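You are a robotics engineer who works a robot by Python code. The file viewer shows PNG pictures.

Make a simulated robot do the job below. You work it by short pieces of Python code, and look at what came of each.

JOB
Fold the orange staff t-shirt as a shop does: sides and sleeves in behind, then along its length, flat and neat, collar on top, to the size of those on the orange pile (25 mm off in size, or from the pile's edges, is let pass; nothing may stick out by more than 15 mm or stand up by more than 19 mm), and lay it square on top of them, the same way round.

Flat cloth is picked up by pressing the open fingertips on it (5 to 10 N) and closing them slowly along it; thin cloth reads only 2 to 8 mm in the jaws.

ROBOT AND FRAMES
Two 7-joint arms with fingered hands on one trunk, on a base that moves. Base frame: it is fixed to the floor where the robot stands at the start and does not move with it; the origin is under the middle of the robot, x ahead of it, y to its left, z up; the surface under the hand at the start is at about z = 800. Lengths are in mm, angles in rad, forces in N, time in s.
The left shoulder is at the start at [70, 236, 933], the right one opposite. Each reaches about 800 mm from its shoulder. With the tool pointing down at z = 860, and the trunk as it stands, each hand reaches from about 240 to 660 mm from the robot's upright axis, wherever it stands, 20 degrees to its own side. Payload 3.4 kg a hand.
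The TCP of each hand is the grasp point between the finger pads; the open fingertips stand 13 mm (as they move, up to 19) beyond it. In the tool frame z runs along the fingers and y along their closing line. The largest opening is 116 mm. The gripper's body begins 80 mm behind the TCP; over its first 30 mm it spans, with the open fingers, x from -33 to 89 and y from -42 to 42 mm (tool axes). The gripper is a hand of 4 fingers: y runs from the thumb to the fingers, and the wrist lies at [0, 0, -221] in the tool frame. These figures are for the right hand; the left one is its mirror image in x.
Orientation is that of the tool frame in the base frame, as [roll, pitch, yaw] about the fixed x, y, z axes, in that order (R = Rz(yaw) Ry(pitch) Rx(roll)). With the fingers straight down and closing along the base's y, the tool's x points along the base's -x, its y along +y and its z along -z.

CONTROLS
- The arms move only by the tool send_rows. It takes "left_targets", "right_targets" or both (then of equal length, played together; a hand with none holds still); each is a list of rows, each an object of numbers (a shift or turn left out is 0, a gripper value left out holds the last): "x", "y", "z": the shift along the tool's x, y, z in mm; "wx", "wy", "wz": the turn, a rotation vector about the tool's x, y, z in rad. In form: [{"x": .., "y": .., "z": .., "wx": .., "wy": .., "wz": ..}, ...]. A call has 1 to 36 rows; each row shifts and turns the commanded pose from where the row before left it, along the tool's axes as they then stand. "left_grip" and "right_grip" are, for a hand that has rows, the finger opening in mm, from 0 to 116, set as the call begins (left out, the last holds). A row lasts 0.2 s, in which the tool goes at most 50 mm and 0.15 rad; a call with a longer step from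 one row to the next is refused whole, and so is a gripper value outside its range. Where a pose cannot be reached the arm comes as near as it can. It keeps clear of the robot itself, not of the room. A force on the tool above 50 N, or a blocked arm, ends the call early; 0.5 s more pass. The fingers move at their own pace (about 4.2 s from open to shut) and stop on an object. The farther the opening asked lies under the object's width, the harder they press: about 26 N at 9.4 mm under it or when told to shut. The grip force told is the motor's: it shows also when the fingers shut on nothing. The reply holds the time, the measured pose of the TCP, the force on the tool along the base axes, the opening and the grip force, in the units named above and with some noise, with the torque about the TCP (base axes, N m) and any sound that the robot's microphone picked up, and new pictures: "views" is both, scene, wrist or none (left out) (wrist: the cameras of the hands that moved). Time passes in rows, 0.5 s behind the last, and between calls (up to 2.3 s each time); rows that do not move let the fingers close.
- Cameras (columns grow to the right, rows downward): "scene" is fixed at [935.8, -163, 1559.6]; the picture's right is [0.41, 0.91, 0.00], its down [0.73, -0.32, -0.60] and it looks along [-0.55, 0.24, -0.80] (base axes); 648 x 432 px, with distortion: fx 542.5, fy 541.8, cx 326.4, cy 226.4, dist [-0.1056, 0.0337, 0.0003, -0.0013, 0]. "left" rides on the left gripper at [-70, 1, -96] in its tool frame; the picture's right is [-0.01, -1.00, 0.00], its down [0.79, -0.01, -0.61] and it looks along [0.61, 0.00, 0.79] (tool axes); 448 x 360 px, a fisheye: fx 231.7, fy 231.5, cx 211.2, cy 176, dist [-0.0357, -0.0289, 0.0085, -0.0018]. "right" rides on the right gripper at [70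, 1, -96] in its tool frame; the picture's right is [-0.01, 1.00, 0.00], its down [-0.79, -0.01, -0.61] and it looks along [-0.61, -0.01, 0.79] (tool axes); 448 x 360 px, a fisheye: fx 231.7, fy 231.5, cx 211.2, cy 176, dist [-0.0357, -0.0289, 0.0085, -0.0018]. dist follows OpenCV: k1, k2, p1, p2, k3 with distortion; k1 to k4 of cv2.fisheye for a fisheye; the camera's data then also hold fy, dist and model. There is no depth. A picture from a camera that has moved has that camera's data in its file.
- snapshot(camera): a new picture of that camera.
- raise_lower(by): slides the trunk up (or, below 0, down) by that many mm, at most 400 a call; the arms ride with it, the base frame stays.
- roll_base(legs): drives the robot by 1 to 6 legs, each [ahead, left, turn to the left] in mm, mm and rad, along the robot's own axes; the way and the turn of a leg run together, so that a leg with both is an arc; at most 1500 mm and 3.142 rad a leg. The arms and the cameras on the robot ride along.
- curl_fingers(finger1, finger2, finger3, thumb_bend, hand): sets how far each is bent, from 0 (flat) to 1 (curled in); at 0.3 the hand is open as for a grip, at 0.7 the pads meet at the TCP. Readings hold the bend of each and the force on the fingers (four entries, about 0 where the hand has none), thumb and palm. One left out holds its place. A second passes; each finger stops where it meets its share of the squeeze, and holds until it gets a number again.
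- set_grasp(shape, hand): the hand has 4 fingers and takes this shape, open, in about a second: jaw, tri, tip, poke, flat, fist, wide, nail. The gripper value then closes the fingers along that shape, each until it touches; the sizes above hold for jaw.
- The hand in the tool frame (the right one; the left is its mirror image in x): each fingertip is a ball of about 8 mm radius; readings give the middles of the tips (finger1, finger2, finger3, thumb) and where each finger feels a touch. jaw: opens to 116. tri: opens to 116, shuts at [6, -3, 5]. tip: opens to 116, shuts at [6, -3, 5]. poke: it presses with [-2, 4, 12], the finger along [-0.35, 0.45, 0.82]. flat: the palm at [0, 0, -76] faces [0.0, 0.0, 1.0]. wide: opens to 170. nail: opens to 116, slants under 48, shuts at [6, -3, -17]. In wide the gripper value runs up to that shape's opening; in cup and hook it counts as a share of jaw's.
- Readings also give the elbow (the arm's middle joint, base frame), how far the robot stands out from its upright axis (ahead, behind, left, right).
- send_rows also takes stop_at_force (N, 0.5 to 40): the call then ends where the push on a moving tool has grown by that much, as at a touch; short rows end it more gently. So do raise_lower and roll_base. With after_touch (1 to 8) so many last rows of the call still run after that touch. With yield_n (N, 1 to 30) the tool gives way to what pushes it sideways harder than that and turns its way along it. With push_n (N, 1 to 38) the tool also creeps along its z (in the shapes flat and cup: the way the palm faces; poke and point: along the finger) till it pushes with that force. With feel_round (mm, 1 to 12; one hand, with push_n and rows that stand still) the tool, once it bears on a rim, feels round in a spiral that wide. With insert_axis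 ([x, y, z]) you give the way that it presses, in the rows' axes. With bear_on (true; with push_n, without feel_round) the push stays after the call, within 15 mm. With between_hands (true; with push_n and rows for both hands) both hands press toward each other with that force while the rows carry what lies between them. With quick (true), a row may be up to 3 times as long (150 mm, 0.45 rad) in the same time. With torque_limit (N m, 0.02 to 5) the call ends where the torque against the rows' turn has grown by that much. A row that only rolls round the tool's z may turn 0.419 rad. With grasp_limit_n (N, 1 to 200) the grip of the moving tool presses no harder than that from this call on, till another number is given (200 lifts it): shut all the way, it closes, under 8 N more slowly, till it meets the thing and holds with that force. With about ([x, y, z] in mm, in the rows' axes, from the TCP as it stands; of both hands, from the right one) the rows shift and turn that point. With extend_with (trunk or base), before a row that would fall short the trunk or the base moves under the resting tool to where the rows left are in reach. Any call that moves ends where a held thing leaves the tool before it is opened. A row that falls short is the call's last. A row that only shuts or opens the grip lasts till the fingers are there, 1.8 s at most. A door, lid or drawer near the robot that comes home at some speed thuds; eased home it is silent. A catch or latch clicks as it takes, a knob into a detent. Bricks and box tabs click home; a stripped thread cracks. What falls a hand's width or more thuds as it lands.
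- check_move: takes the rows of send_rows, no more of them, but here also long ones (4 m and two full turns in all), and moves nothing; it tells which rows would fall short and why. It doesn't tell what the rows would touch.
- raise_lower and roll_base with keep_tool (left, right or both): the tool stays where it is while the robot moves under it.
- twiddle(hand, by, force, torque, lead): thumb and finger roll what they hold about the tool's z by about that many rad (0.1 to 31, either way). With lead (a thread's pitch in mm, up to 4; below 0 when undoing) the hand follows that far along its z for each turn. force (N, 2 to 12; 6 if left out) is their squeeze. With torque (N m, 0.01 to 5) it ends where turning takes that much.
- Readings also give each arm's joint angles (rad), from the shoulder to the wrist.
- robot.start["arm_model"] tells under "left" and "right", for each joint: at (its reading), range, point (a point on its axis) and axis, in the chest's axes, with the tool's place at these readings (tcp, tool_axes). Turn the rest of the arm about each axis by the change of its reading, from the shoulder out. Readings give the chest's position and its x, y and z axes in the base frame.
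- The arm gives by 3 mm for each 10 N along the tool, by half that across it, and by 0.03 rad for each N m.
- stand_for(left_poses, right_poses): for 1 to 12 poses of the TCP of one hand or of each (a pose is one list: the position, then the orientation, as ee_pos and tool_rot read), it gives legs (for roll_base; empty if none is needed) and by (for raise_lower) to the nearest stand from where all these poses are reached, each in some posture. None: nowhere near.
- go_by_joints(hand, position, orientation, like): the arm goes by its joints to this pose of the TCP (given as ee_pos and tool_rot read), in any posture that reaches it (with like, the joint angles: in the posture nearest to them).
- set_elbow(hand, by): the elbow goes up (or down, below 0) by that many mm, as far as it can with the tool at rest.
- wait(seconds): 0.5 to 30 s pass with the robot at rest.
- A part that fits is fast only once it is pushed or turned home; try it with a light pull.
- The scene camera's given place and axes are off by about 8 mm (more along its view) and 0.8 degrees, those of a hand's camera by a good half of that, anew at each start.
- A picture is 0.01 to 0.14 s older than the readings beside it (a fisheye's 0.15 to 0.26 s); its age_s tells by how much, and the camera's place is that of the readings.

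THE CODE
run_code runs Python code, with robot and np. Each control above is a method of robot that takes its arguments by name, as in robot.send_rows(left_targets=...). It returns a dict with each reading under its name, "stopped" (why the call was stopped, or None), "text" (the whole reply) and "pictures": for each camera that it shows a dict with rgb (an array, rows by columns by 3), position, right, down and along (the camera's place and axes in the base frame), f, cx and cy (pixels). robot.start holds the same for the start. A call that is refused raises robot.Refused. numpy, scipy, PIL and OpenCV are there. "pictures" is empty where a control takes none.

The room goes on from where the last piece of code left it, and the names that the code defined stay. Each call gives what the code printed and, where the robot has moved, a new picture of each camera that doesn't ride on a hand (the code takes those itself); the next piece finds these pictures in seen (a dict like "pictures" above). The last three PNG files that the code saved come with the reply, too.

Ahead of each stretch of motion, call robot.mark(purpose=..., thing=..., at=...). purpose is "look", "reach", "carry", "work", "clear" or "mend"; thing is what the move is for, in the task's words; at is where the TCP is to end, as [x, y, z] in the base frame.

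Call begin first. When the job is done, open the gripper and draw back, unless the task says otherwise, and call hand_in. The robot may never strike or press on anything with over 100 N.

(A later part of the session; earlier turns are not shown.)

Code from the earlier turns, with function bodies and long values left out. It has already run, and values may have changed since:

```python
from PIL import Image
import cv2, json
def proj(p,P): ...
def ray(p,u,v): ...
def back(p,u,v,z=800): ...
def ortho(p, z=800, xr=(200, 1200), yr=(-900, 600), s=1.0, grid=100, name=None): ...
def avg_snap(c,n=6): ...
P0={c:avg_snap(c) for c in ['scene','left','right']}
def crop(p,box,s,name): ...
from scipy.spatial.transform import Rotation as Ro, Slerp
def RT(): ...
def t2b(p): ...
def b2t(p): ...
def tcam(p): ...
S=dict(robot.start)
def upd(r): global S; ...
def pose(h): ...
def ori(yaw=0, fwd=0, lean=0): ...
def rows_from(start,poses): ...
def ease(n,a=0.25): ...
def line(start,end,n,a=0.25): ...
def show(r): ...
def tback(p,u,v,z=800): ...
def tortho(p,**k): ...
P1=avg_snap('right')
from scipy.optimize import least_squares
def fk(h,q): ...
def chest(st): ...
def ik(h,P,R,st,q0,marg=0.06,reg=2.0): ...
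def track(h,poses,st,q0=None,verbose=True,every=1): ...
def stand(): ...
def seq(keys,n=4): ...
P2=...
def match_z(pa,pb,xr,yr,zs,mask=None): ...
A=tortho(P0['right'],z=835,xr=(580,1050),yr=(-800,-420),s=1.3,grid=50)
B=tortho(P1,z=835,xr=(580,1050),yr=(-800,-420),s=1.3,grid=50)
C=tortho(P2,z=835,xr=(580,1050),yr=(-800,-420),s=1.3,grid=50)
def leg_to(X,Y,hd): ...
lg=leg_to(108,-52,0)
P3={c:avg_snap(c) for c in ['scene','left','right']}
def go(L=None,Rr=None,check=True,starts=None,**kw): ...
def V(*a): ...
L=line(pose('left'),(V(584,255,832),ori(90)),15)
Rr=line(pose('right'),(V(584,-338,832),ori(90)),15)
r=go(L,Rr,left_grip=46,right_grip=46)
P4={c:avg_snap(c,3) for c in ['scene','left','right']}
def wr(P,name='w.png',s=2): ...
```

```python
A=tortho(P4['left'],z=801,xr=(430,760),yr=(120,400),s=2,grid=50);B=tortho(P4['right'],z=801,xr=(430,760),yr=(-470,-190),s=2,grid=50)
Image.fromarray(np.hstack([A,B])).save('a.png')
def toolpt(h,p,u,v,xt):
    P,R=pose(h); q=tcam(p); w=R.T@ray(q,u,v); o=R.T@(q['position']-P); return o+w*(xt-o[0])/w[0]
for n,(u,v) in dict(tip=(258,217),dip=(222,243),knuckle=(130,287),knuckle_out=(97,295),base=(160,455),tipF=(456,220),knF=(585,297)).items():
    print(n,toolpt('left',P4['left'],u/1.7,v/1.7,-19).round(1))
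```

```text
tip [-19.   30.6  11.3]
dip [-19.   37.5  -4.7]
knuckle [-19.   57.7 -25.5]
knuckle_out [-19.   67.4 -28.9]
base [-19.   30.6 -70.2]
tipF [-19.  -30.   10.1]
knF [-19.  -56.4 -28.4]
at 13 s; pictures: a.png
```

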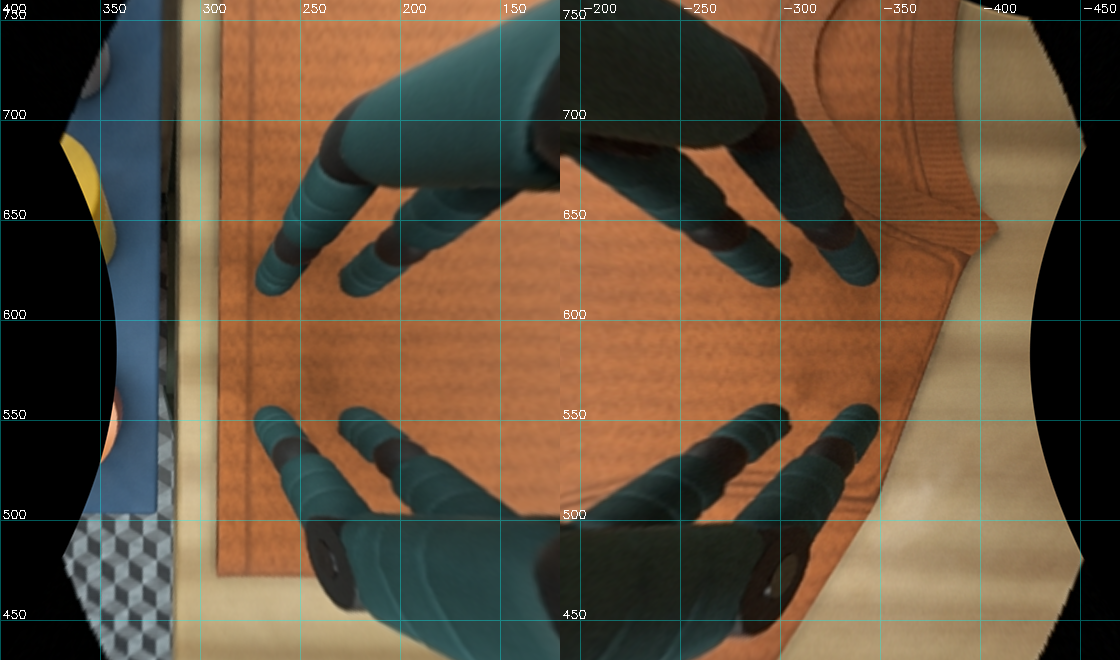

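```python
robot.mark(purpose='reach',thing='orange staff t-shirt',at=t2b([584,255,814]).round().tolist())
L=line(pose('left'),(V(584.5,256,820),ori(90)),3,a=0); L+= [L[-1]]*7
Rr=line(pose('right'),(V(584.5,-335,820),ori(90)),3,a=0); Rr+=[Rr[-1]]*7
r=go(L,Rr,push_n=7)
print(r['text'])
```

```text
stopped: None t 15.8
left T [584.7 255.9 816.3] z_t [ 0. -0. -1.] y_t [-1.   -0.01 -0.  ] F [1.2 0.1 7.2] w 45.3 gf 0.1 elb [ 337.  408. 1139.] q [1.82, 1.051, -2.119, 1.744, -1.499, 1.218, 0.654]
right T [ 584.2 -335.3  815.9] z_t [ 0.  0. -1.] y_t [-1. -0. -0.] F [ 0.6 -1.5  4.8] w 46.2 gf 0.1 elb [ 351. -501. 1147.] q [1.848, 0.969, -2.157, 1.761, -1.48, 1.192, 0.726]
base T [110.  -52.5] -0.3 chest z 1114.8 out [540.0, 260.0, 530.0, 520.0]
clock: 15.8
left_ee_pos: [510.8, 382.7, 816.3]
left_tool_rot: [-3.138, -0.005, -1.335]
left_ft_force: [1.1, 0.4, 7.2]
left_mean force: [0.85, 0.48, 8.67]
left_torque: [0.14, -0.07, 0.0]
left_gripper_width: 45.3
left_grip_force: 0.1
left_shape: jaw
left_bend: [0.54, 0.54, 0.54, 0.55]
left_finger forces: [0.1, 0.0, 0.1, 0.0, 0.0, 0.0]
left_fingertips: [[-19.3, 31.1, 4.9], [19.1, 30.9, 4.9], [19.5, -31.2, 5.7], [-18.6, -30.8, 5.0]]
left_joint angles: [1.82, 1.051, -2.119, 1.744, -1.499, 1.218, 0.654]
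left_elbow: [235.0, 474.0, 1139.0]
right_ee_pos: [645.3, -193.0, 815.9]
right_tool_rot: [-3.14, 0.0, -1.339]
right_ft_force: [0.9, -1.3, 4.8]
right_mean force: [0.99, -2.14, 7.76]
right_torque: [0.13, 0.12, 0.0]
right_gripper_width: 46.2
right_grip_force: 0.1
right_shape: jaw
right_bend: [0.54, 0.54, 0.54, 0.54]
right_finger forces: [0.0, 0.0, 0.0, 0.0, 0.1, 0.0]
right_fingertips: [[18.6, 31.1, 4.6], [-18.9, 30.7, 5.2], [-18.6, -31.0, 5.2], [18.5, -30.6, 3.9]]
right_joint angles: [1.848, 0.969, -2.157, 1.761, -1.48, 1.192, 0.726]
right_elbow: [456.0, -408.0, 1147.0]
left joints allow a turn about the tool's z of: [3.665, -2.269]
right joints allow a turn about the tool's z of: [2.269, -3.665]
trunk travel left (down, up): [-619.0, 321.0]
robot x, y, heading: [119.1, -26.0, 0.226]
stands out: [540.0, 260.0, 530.0, 520.0]
chest position: [121.2, -26.6, 1114.8]
chest axes: [[0.974, 0.2264, -0.0018], [-0.2264, 0.974, 0.0001], [0.0018, 0.0003, 1.0]]
at 16 s; pictures: scene
```

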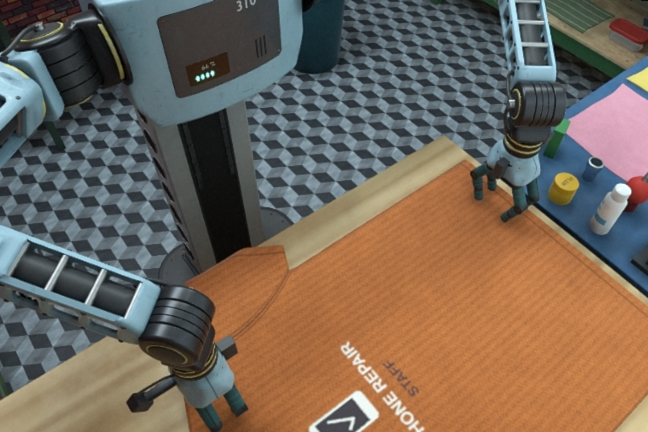

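```python
Z=[dict(x=0)]*11
r=upd(robot.send_rows(left_targets=Z,right_targets=Z,left_grip=0,right_grip=0,push_n=7)); show(r)
print(S['left_fingertips'],S['right_fingertips'],S['left_finger forces'],S['right_finger forces'])
P5={c:avg_snap(c,3) for c in ['scene','left','right']}; wr(P5,s=1.7)
crop(P5['scene'],(150,100,648,432),3,'a.png')
```

```text
stopped: None t 20.3
left T [584.1 255.7 817.3] z_t [ 0.   -0.01 -1.  ] y_t [-1.   -0.01 -0.  ] F [ 0.3 -0.3  6.9] w 0.0 gf 26.1 elb [ 336.  408. 1139.] q [1.822, 1.052, -2.117, 1.745, -1.496, 1.22, 0.653]
right T [ 584.3 -334.   816.9] z_t [ 0.  0. -1.] y_t [-1. -0. -0.] F [ 1.2 -0.8  6.7] w 0.0 gf 25.5 elb [ 352. -502. 1148.] q [1.848, 0.969, -2.155, 1.763, -1.48, 1.192, 0.728]
base T [110.  -52.5] -0.3 chest z 1114.9 out [520.0, 260.0, 540.0, 520.0]
[[-19.0, 9.8, 5.0], [18.7, 6.7, 4.6], [19.4, -9.7, 6.1], [-18.0, -5.9, 5.3]] [[18.9, 10.0, 5.9], [-18.3, 8.2, 4.5], [-18.2, -8.5, 3.8], [18.4, -7.5, 5.6]] [0.1, 0.1, 0.0, 0.0, 0.0, 0.1] [0.0, 0.0, 0.0, 0.1, 0.0, 0.0]
at 20 s; pictures: scene, w.png, a.png
```

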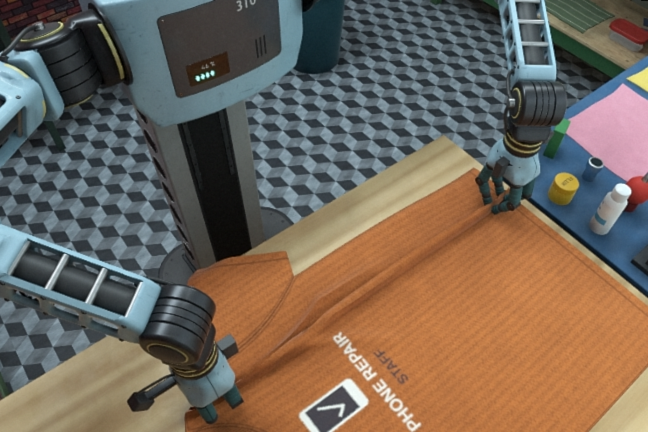

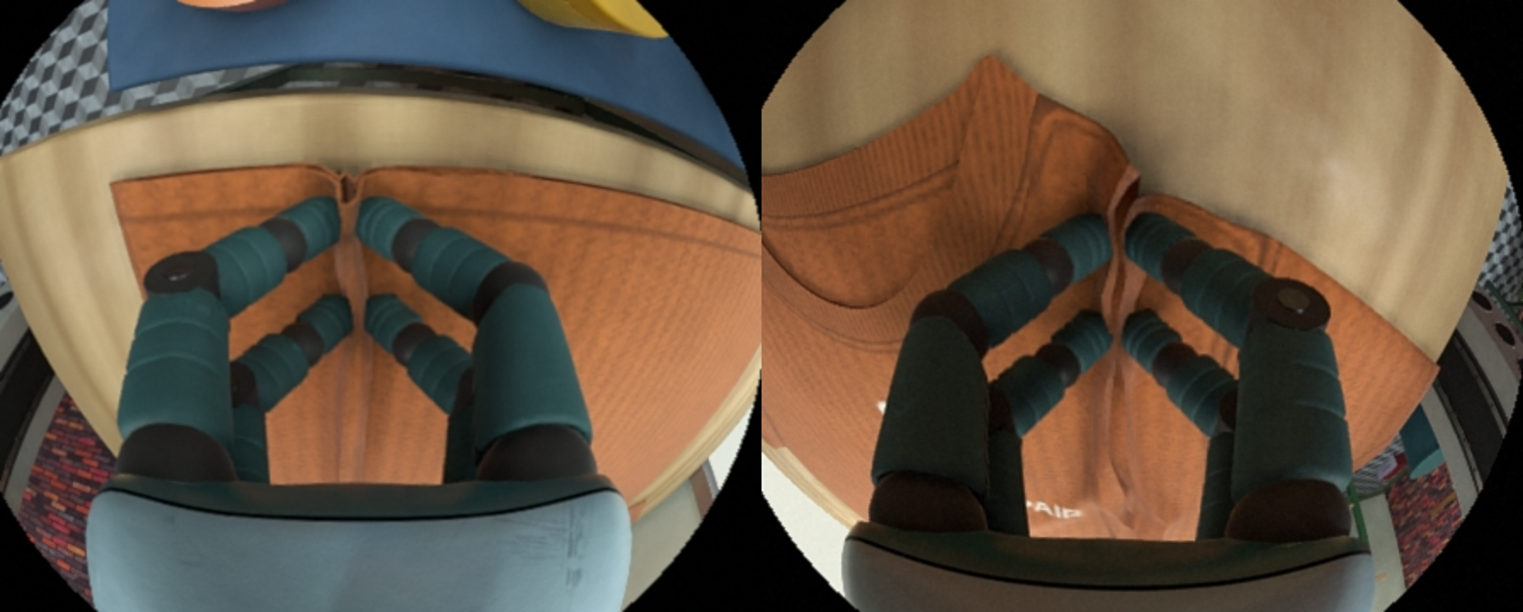

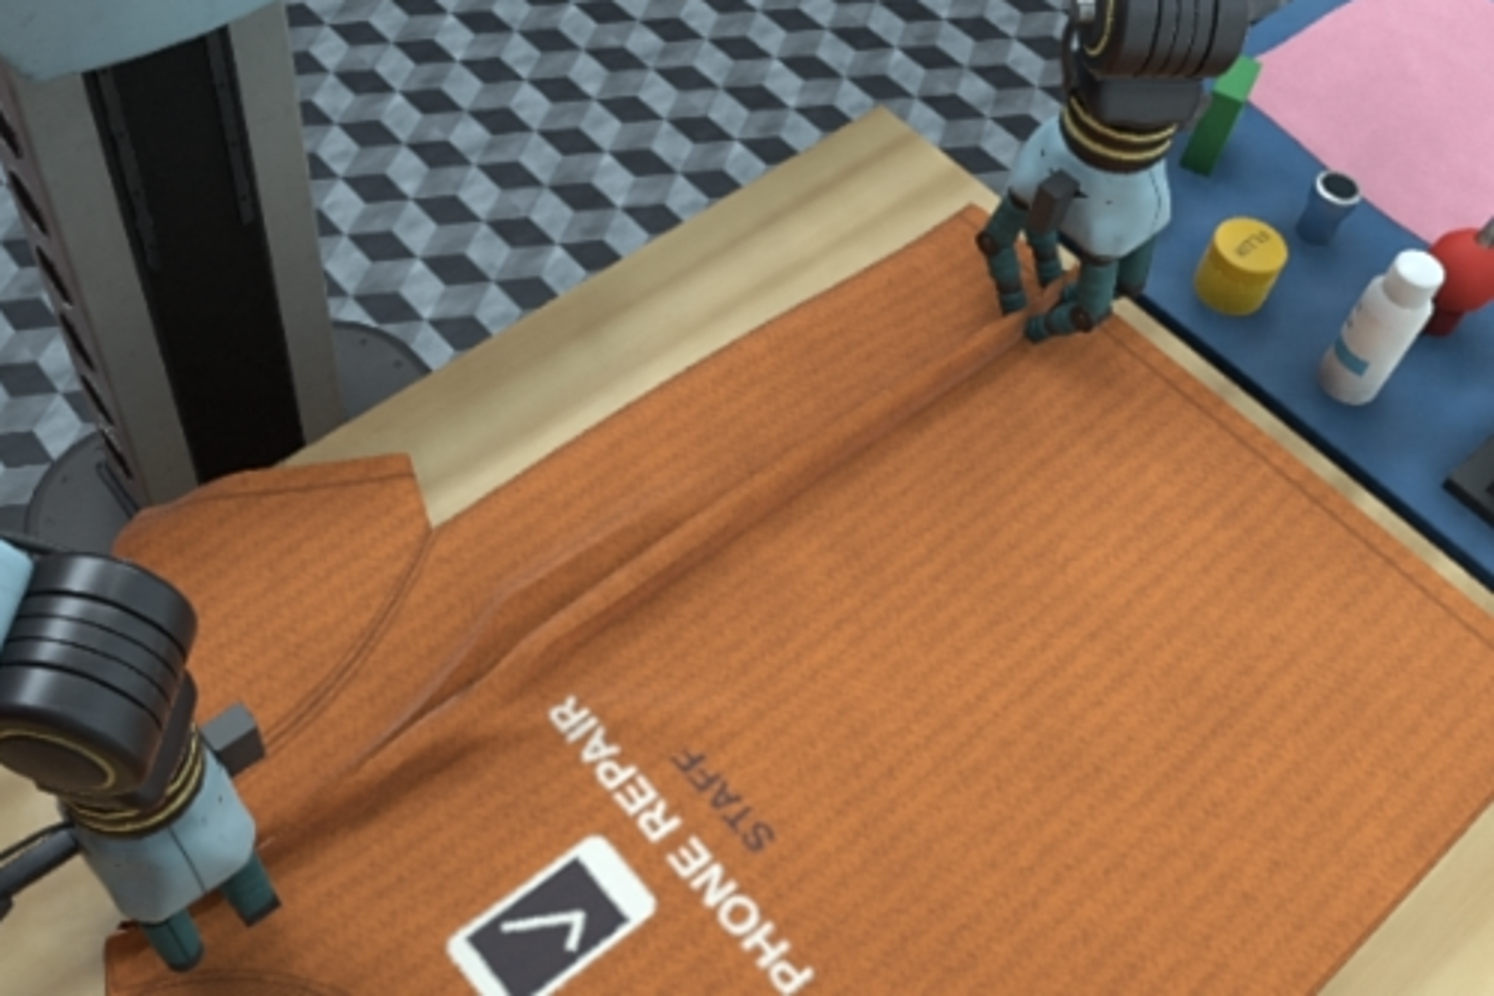

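```python
robot.mark(purpose='work',thing='orange staff t-shirt',at=t2b([740,258,1065]).round().tolist())
def curve(h,pts,oris,n,a=0.25):
    # smooth path through pts (first = present pose), arc-length timing
    from scipy.interpolate import PchipInterpolator
    pts=np.array(pts,float); d=np.r_[0,np.cumsum(np.linalg.norm(np.diff(pts,axis=0),axis=1)+1e-6)]; d/=d[-1]
    f=PchipInterpolator(d,pts); sl=Slerp(d,Ro.from_matrix(oris))
    return [(f(min(s,1)),sl(min(s,1)).as_matrix()) for s in ease(n,a)]
paths={}
for h,Y in [('left',258),('right',-337)]:
    p,R=pose(h)
    paths[h]=curve(h,[p,(595,(p[1]+Y)/2,850),(660,Y,960),(740,Y,1065)],[R,ori(90),ori(90,10),ori(90,20)],14)
r=go(paths['left'],paths['right'])
P6={c:avg_snap(c,3) for c in ['scene','left','right']}; wr(P6,s=1.7)
crop(P6['scene'],(0,0,648,432),2,'a.png')
```

```text
stopped: None t 24.5
left T [ 739.7  256.8 1062.9] z_t [ 0.34  0.   -0.94] y_t [-0.94  0.01 -0.34] F [ 0.3 -1.5 -0.7] w 0.0 gf 26.0 elb [ 377.  349. 1210.] q [2.072, 0.752, -1.873, 1.185, -1.396, 1.429, 0.4]
right T [ 741.  -339.6 1060.7] z_t [ 0.33 -0.   -0.94] y_t [-0.94  0.01 -0.33] F [-0.4  0.3 -0.8] w 0.0 gf 26.1 elb [ 382. -444. 1216.] q [2.086, 0.693, -1.911, 1.183, -1.361, 1.412, 0.457]
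base T [110.  -52.5] -0.3 chest z 1112.4 out [670.0, 260.0, 470.0, 460.0]
at 25 s; pictures: scene, w.png, a.png
```

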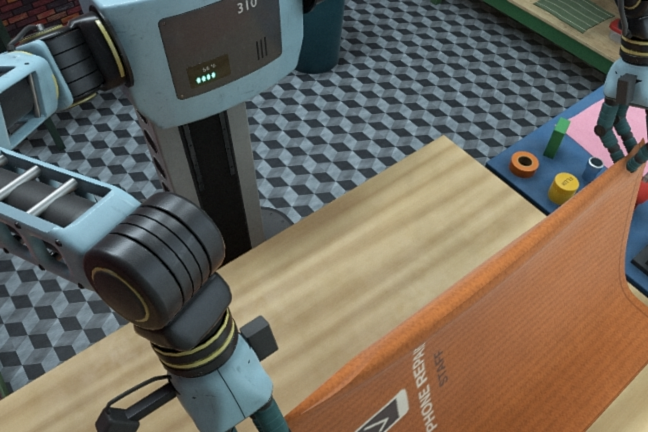

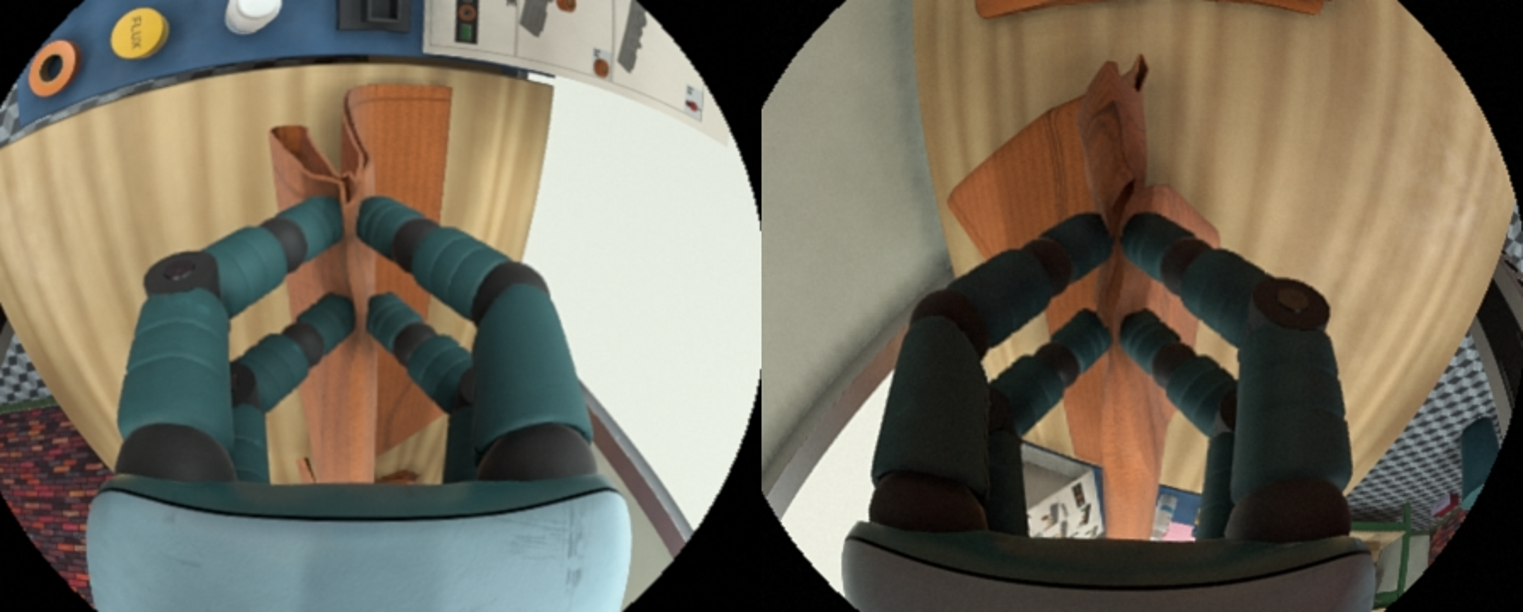

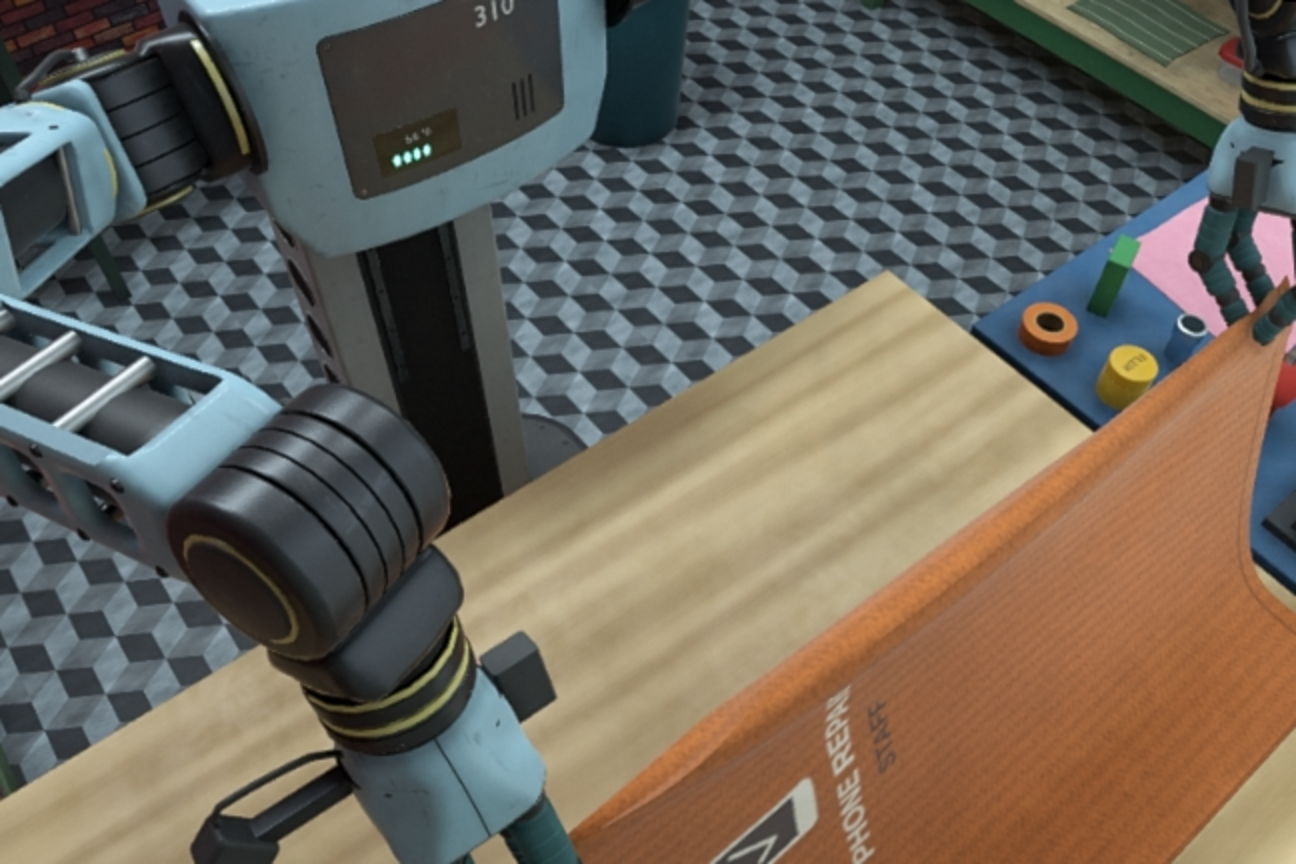

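```python
robot.mark(purpose='work',thing='orange staff t-shirt',at=t2b([478,258,824]).round().tolist())
for h,Y in [('left',257),('right',-340)]:
    p,R=pose(h)
    paths[h]=curve(h,[p,(625,Y,945),(520,Y,848),(478,Y,824)],[R,ori(90,22),ori(90,25),ori(90,25)],22,a=0.2)
r=go(paths['left'],paths['right'])
P7={c:avg_snap(c,3) for c in ['scene','left','right']}; wr(P7,s=1.7)
crop(P7['scene'],(0,0,648,432),2,'a.png')
```

```text
NOT SENT: right hand would fall short: row 21 (row 21: joint 4 at its end (1 is at the shoulder); short by 8.0 mm and 0.0 rad; the last pose is in reach with the trunk moved by 50.0 mm; with extend_with the robot looks for a place from which the rows are in reach)
left fingertips at the last pose, as now bent (base frame): [[396.0, 375.0, 815.0], [407.0, 339.0, 816.0], [423.0, 342.0, 822.0], [410.0, 378.0, 821.0]]
right fingertips at the last pose, as now bent (base frame): [[543.0, -242.0, 815.0], [535.0, -205.0, 815.0], [549.0, -201.0, 822.0], [557.0, -238.0, 822.0]]
at 25 s; pictures: scene, w.png, a.png
```

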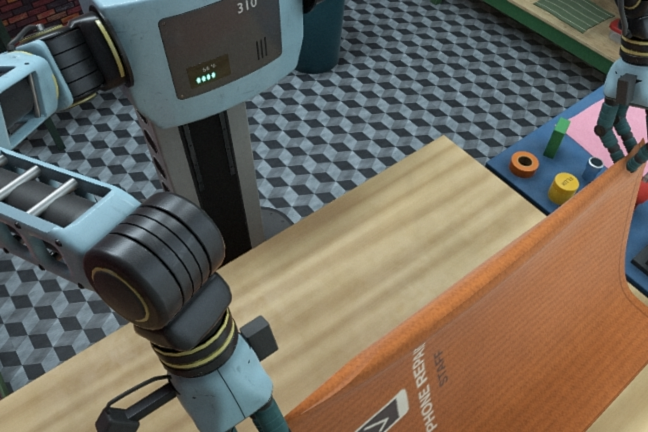

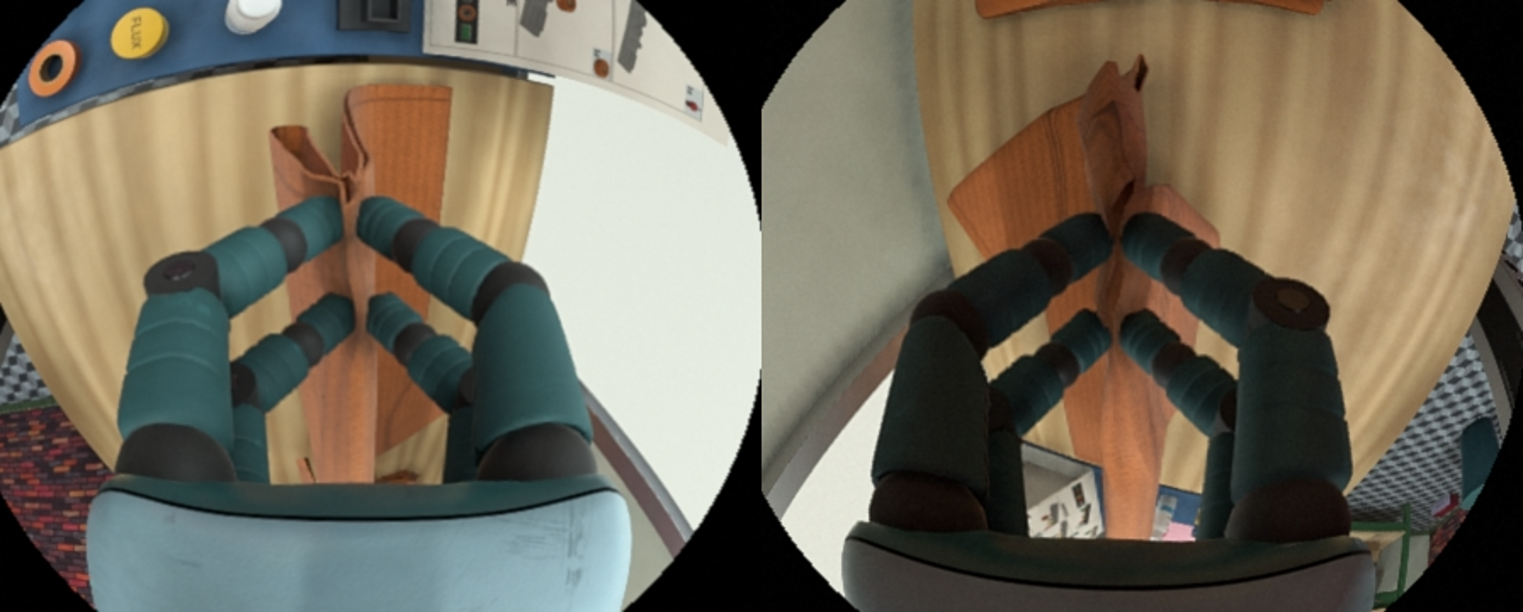

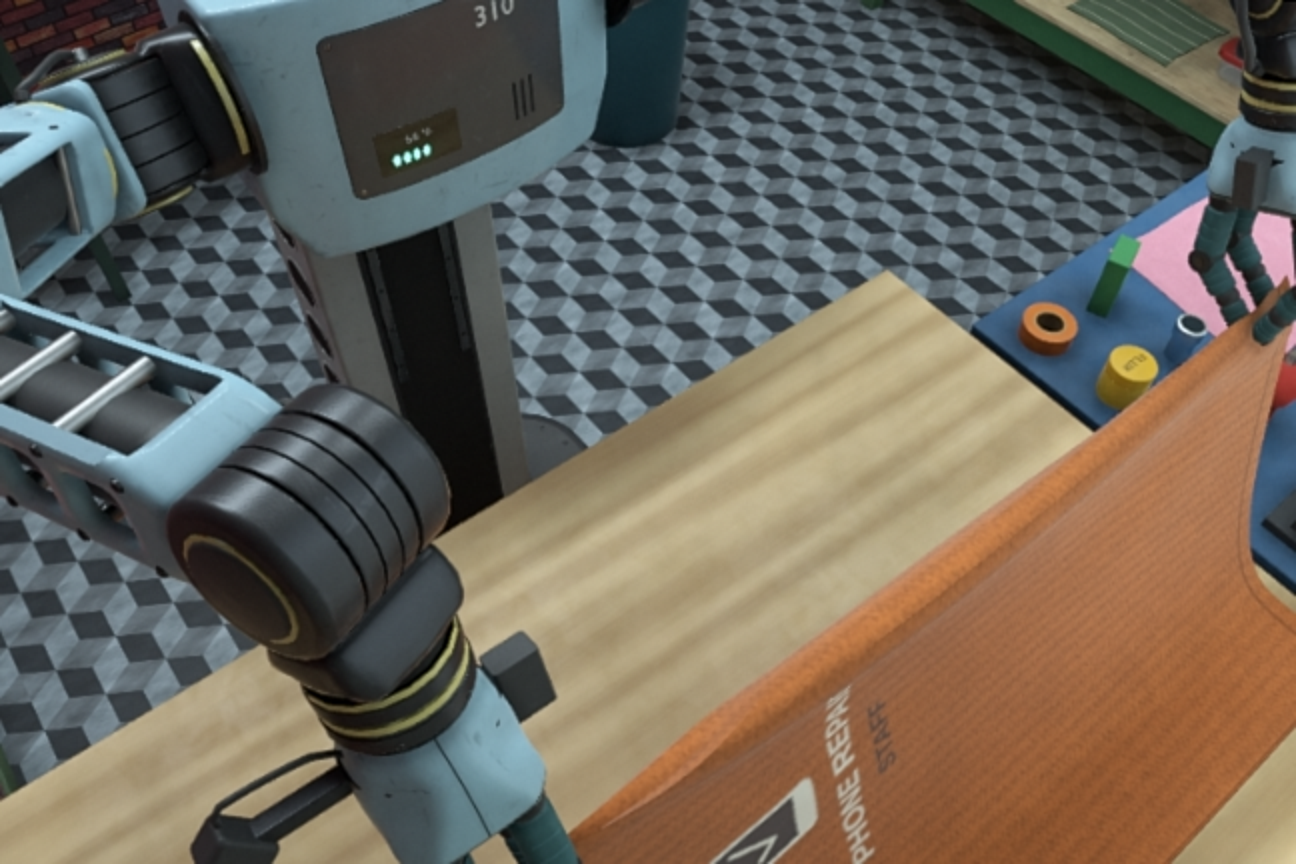

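```python
robot.mark(purpose='work',thing='orange staff t-shirt',at=t2b([486,257,823]).round().tolist())
for h,Y in [('left',257),('right',-340)]:
    p,R=pose(h)
    paths[h]=curve(h,[p,(628,Y,946),(526,Y,848),(486,Y,823)],[R,ori(90,20),ori(90,20),ori(90,20)],22,a=0.2)
r=go(paths['left'],paths['right'])
if r:
    P7={c:avg_snap(c,3) for c in ['scene','left','right']}; wr(P7,s=1.7)
    crop(P7['scene'],(0,0,648,432),2,'a.png')
```

```text
stopped: None t 29.4
left T [485.2 255.8 822.8] z_t [ 0.34  0.   -0.94] y_t [-0.94 -0.   -0.34] F [ 0.8 -1.2  0.5] w 0.0 gf 25.5 elb [ 189.  457. 1099.] q [1.815, 1.641, -2.152, 2.445, -2.129, 1.147, 0.932]
right T [ 486.9 -340.8  822.7] z_t [ 0.35 -0.   -0.94] y_t [-0.94 -0.01 -0.35] F [ 0.6 -0.   0.8] w 0.0 gf 26.1 elb [ 213. -563. 1106.] q [1.871, 1.541, -2.218, 2.456, -2.149, 1.15, 1.033]
base T [110.  -52.5] -0.3 chest z 1113.1 out [410.0, 260.0, 580.0, 570.0]
at 30 s; pictures: scene, w.png, a.png
```

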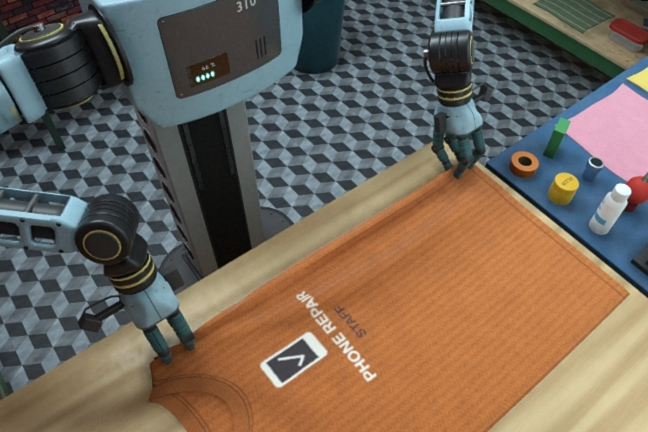

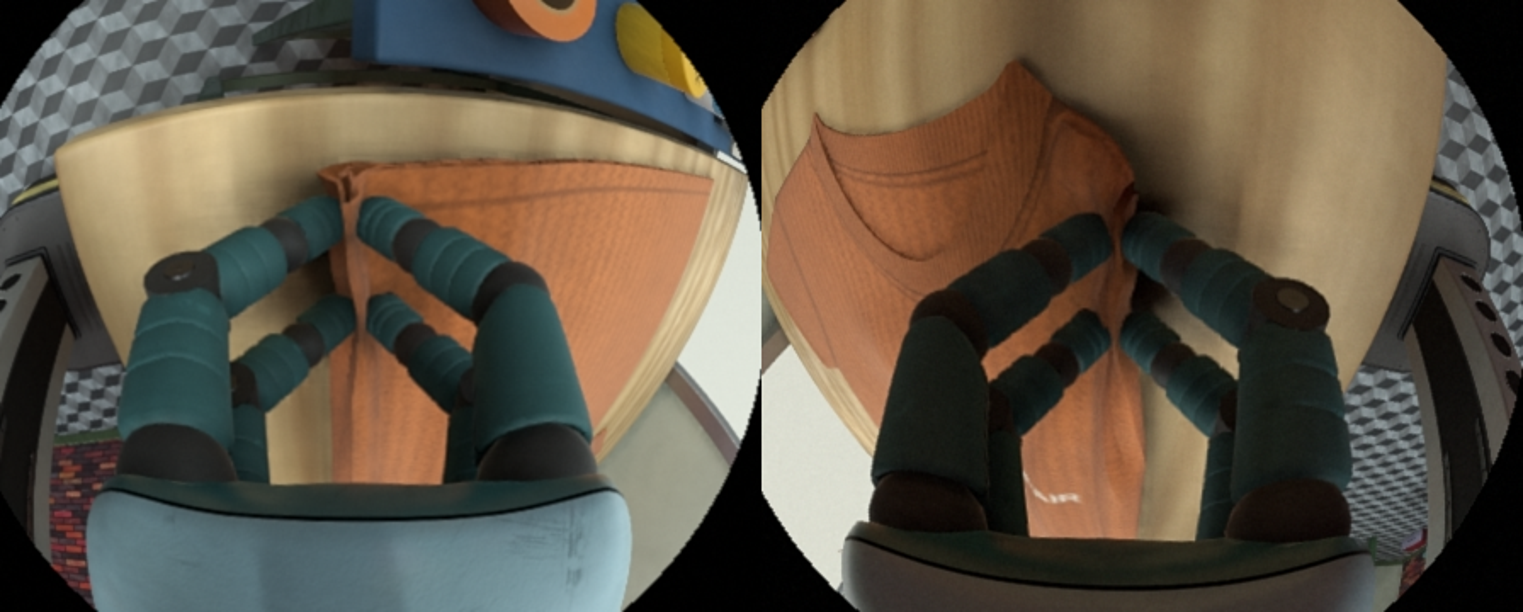

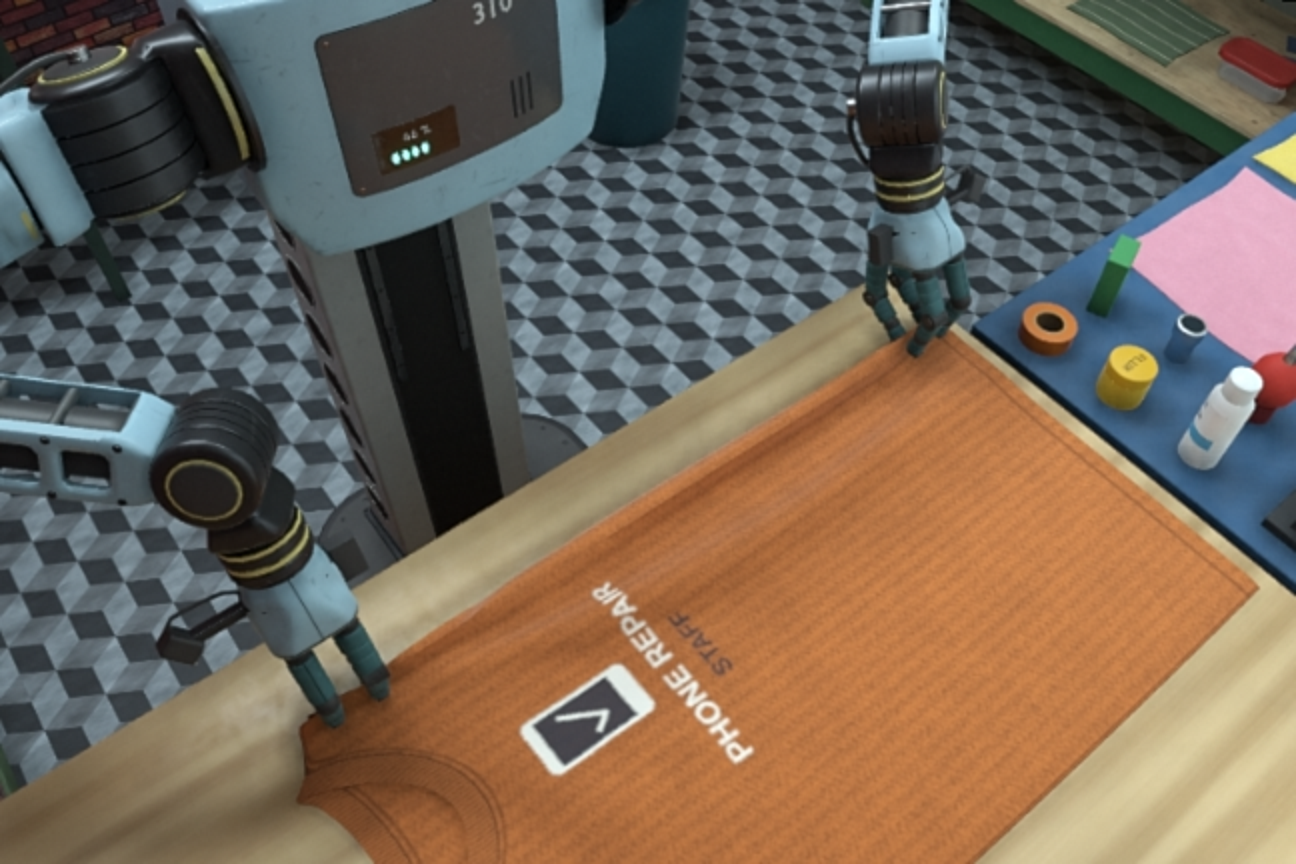

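```python
robot.mark(purpose='clear',thing='orange staff t-shirt',at=t2b([462,257,829]).round().tolist())
for h,Y in [('left',256),('right',-340)]:
    p,R=pose(h)
    paths[h]=line((p,R),(V(462,Y,828),ori(90,8)),9,a=0.2)
r=go(paths['left'],paths['right'],left_grip=46,right_grip=46)
if r:
    P8={c:avg_snap(c,3) for c in ['scene','left','right']}; wr(P8,s=1.7)
    crop(P8['scene'],(100,100,648,432),2,'a.png')
```

```text
stopped: None t 31.9
left T [462.5 255.6 827.6] z_t [ 0.14  0.   -0.99] y_t [-0.99 -0.   -0.14] F [ 0.  -0.3 -0.6] w 46.8 gf 0.0 elb [ 208.  457. 1106.] q [1.836, 1.574, -2.094, 2.386, -1.871, 1.3, 0.855]
right T [ 462.5 -339.9  827.7] z_t [ 0.14  0.   -0.99] y_t [-0.99  0.   -0.14] F [ 0.  -0.8 -0.4] w 47.1 gf 0.0 elb [ 228. -560. 1113.] q [1.895, 1.485, -2.162, 2.4, -1.869, 1.283, 0.951]
base T [110.  -52.5] -0.3 chest z 1113.1 out [410.0, 260.0, 580.0, 570.0]
at 32 s; pictures: scene, w.png, a.png
```

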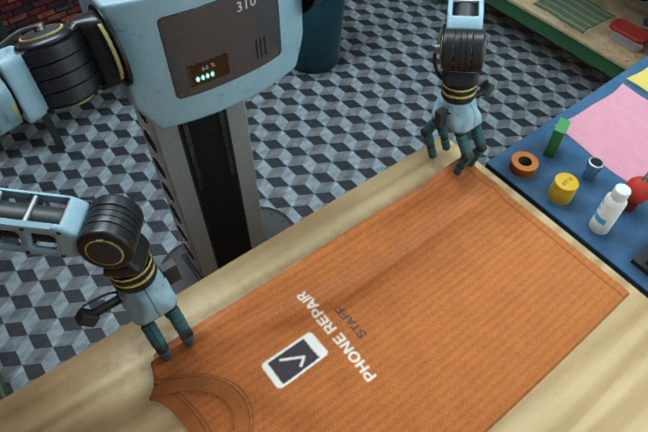

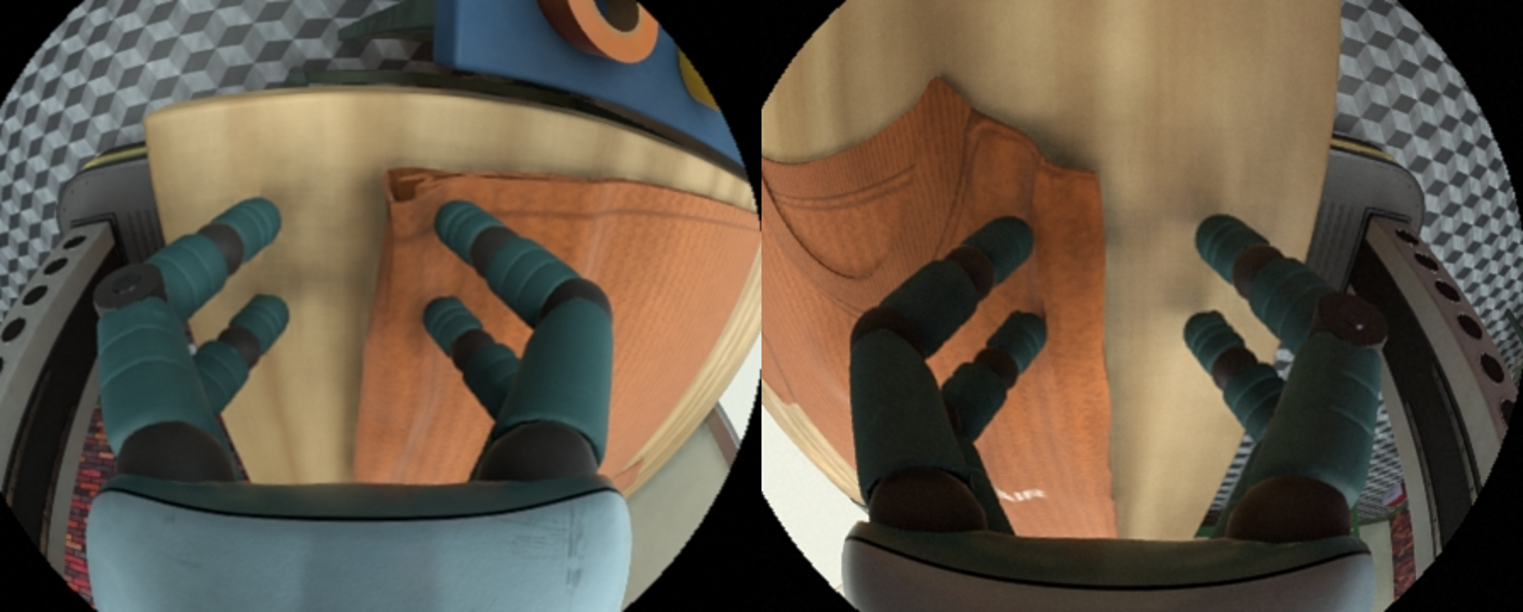

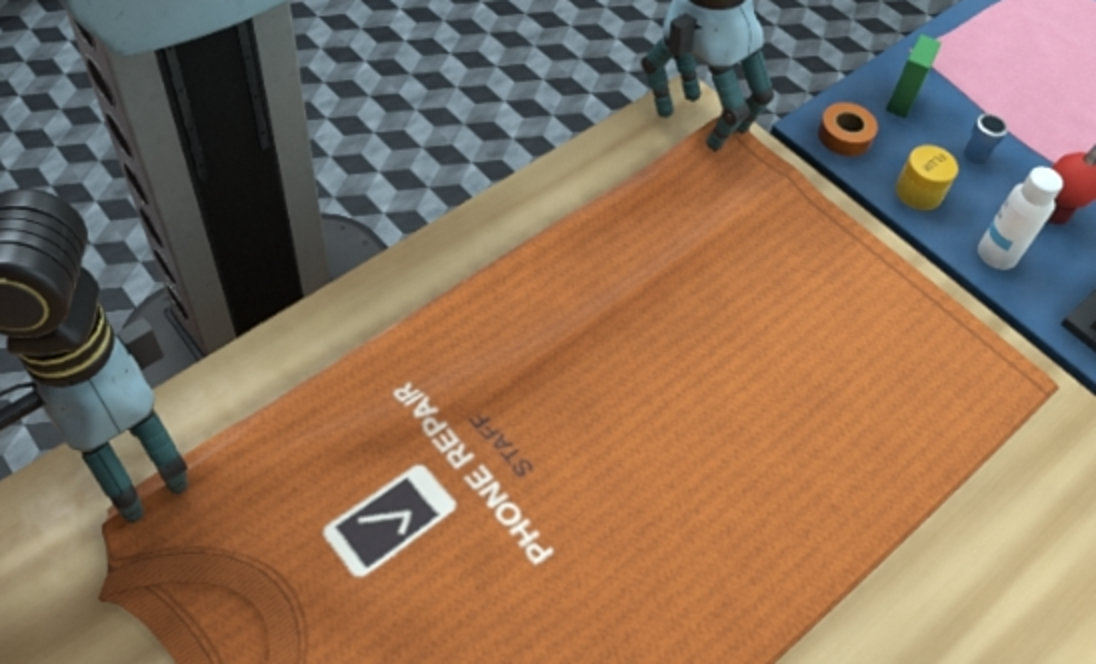

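```python
sc=tcam(P0['scene'])
pairs=[((373,306),(395.5,313,801)),((448,291),(471.5,292.5,803)),((452,-131),(473,-121,803)),((495,-361),(512,-352,803)),((679,-167),(700,-161,803)),((381,-590),(397,-578,801)),((950,120),(972,122,803))]
uv=np.array([proj(sc,np.array([a[0],a[1],800.])) for a,b in pairs]); W=np.array([b for a,b in pairs],float)
def adj(p,x):
    q=dict(p); Rr_=Ro.from_rotvec(x[3:]).as_matrix(); q['position']=p['position']+x[:3]
    for k in ['right','down','along']: q[k]=Rr_@p[k]
    return q
def f(x):
    q=adj(sc,x); u,v=proj(q,W); e=np.c_[u,v]-uv; e[5]*=0.4; e[6]*=0.6
    return np.r_[e.ravel()/1.0,x[:3]/8,x[3:]/0.014]
s=least_squares(f,np.zeros(6)); SCX=s.x; print(SCX.round(4),f(SCX)[:14].round(1))
_tcam=tcam
def tcam(p):
    q=_tcam(p)
    return adj(q,SCX) if p['model']=='radial' else q
tortho(P8['scene'],z=806,xr=(380,950),yr=(-500,380),s=1.6,grid=50,name='a.png')
A=tortho(P8['left'],z=808,xr=(400,730),yr=(100,380),s=2,grid=50);B=tortho(P8['right'],z=808,xr=(400,730),yr=(-470,-190),s=2,grid=50)
Image.fromarray(np.hstack([A,B])).save('b.png')
crop(P8['left'],(200,70,448,200),6,'c.png')
```

```text
[ 1.17521e+01  6.45650e+00  7.39800e-01 -1.10000e-03 -5.80000e-03
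 -8.60000e-03] [-0.5 -0.7 -1.5  0.3  1.2 -0.7 -0.4 -0.8  0.8  1.3  0.3 -0.2  0.3  1. ]
at 32 s; pictures: a.png, b.png, c.png
```

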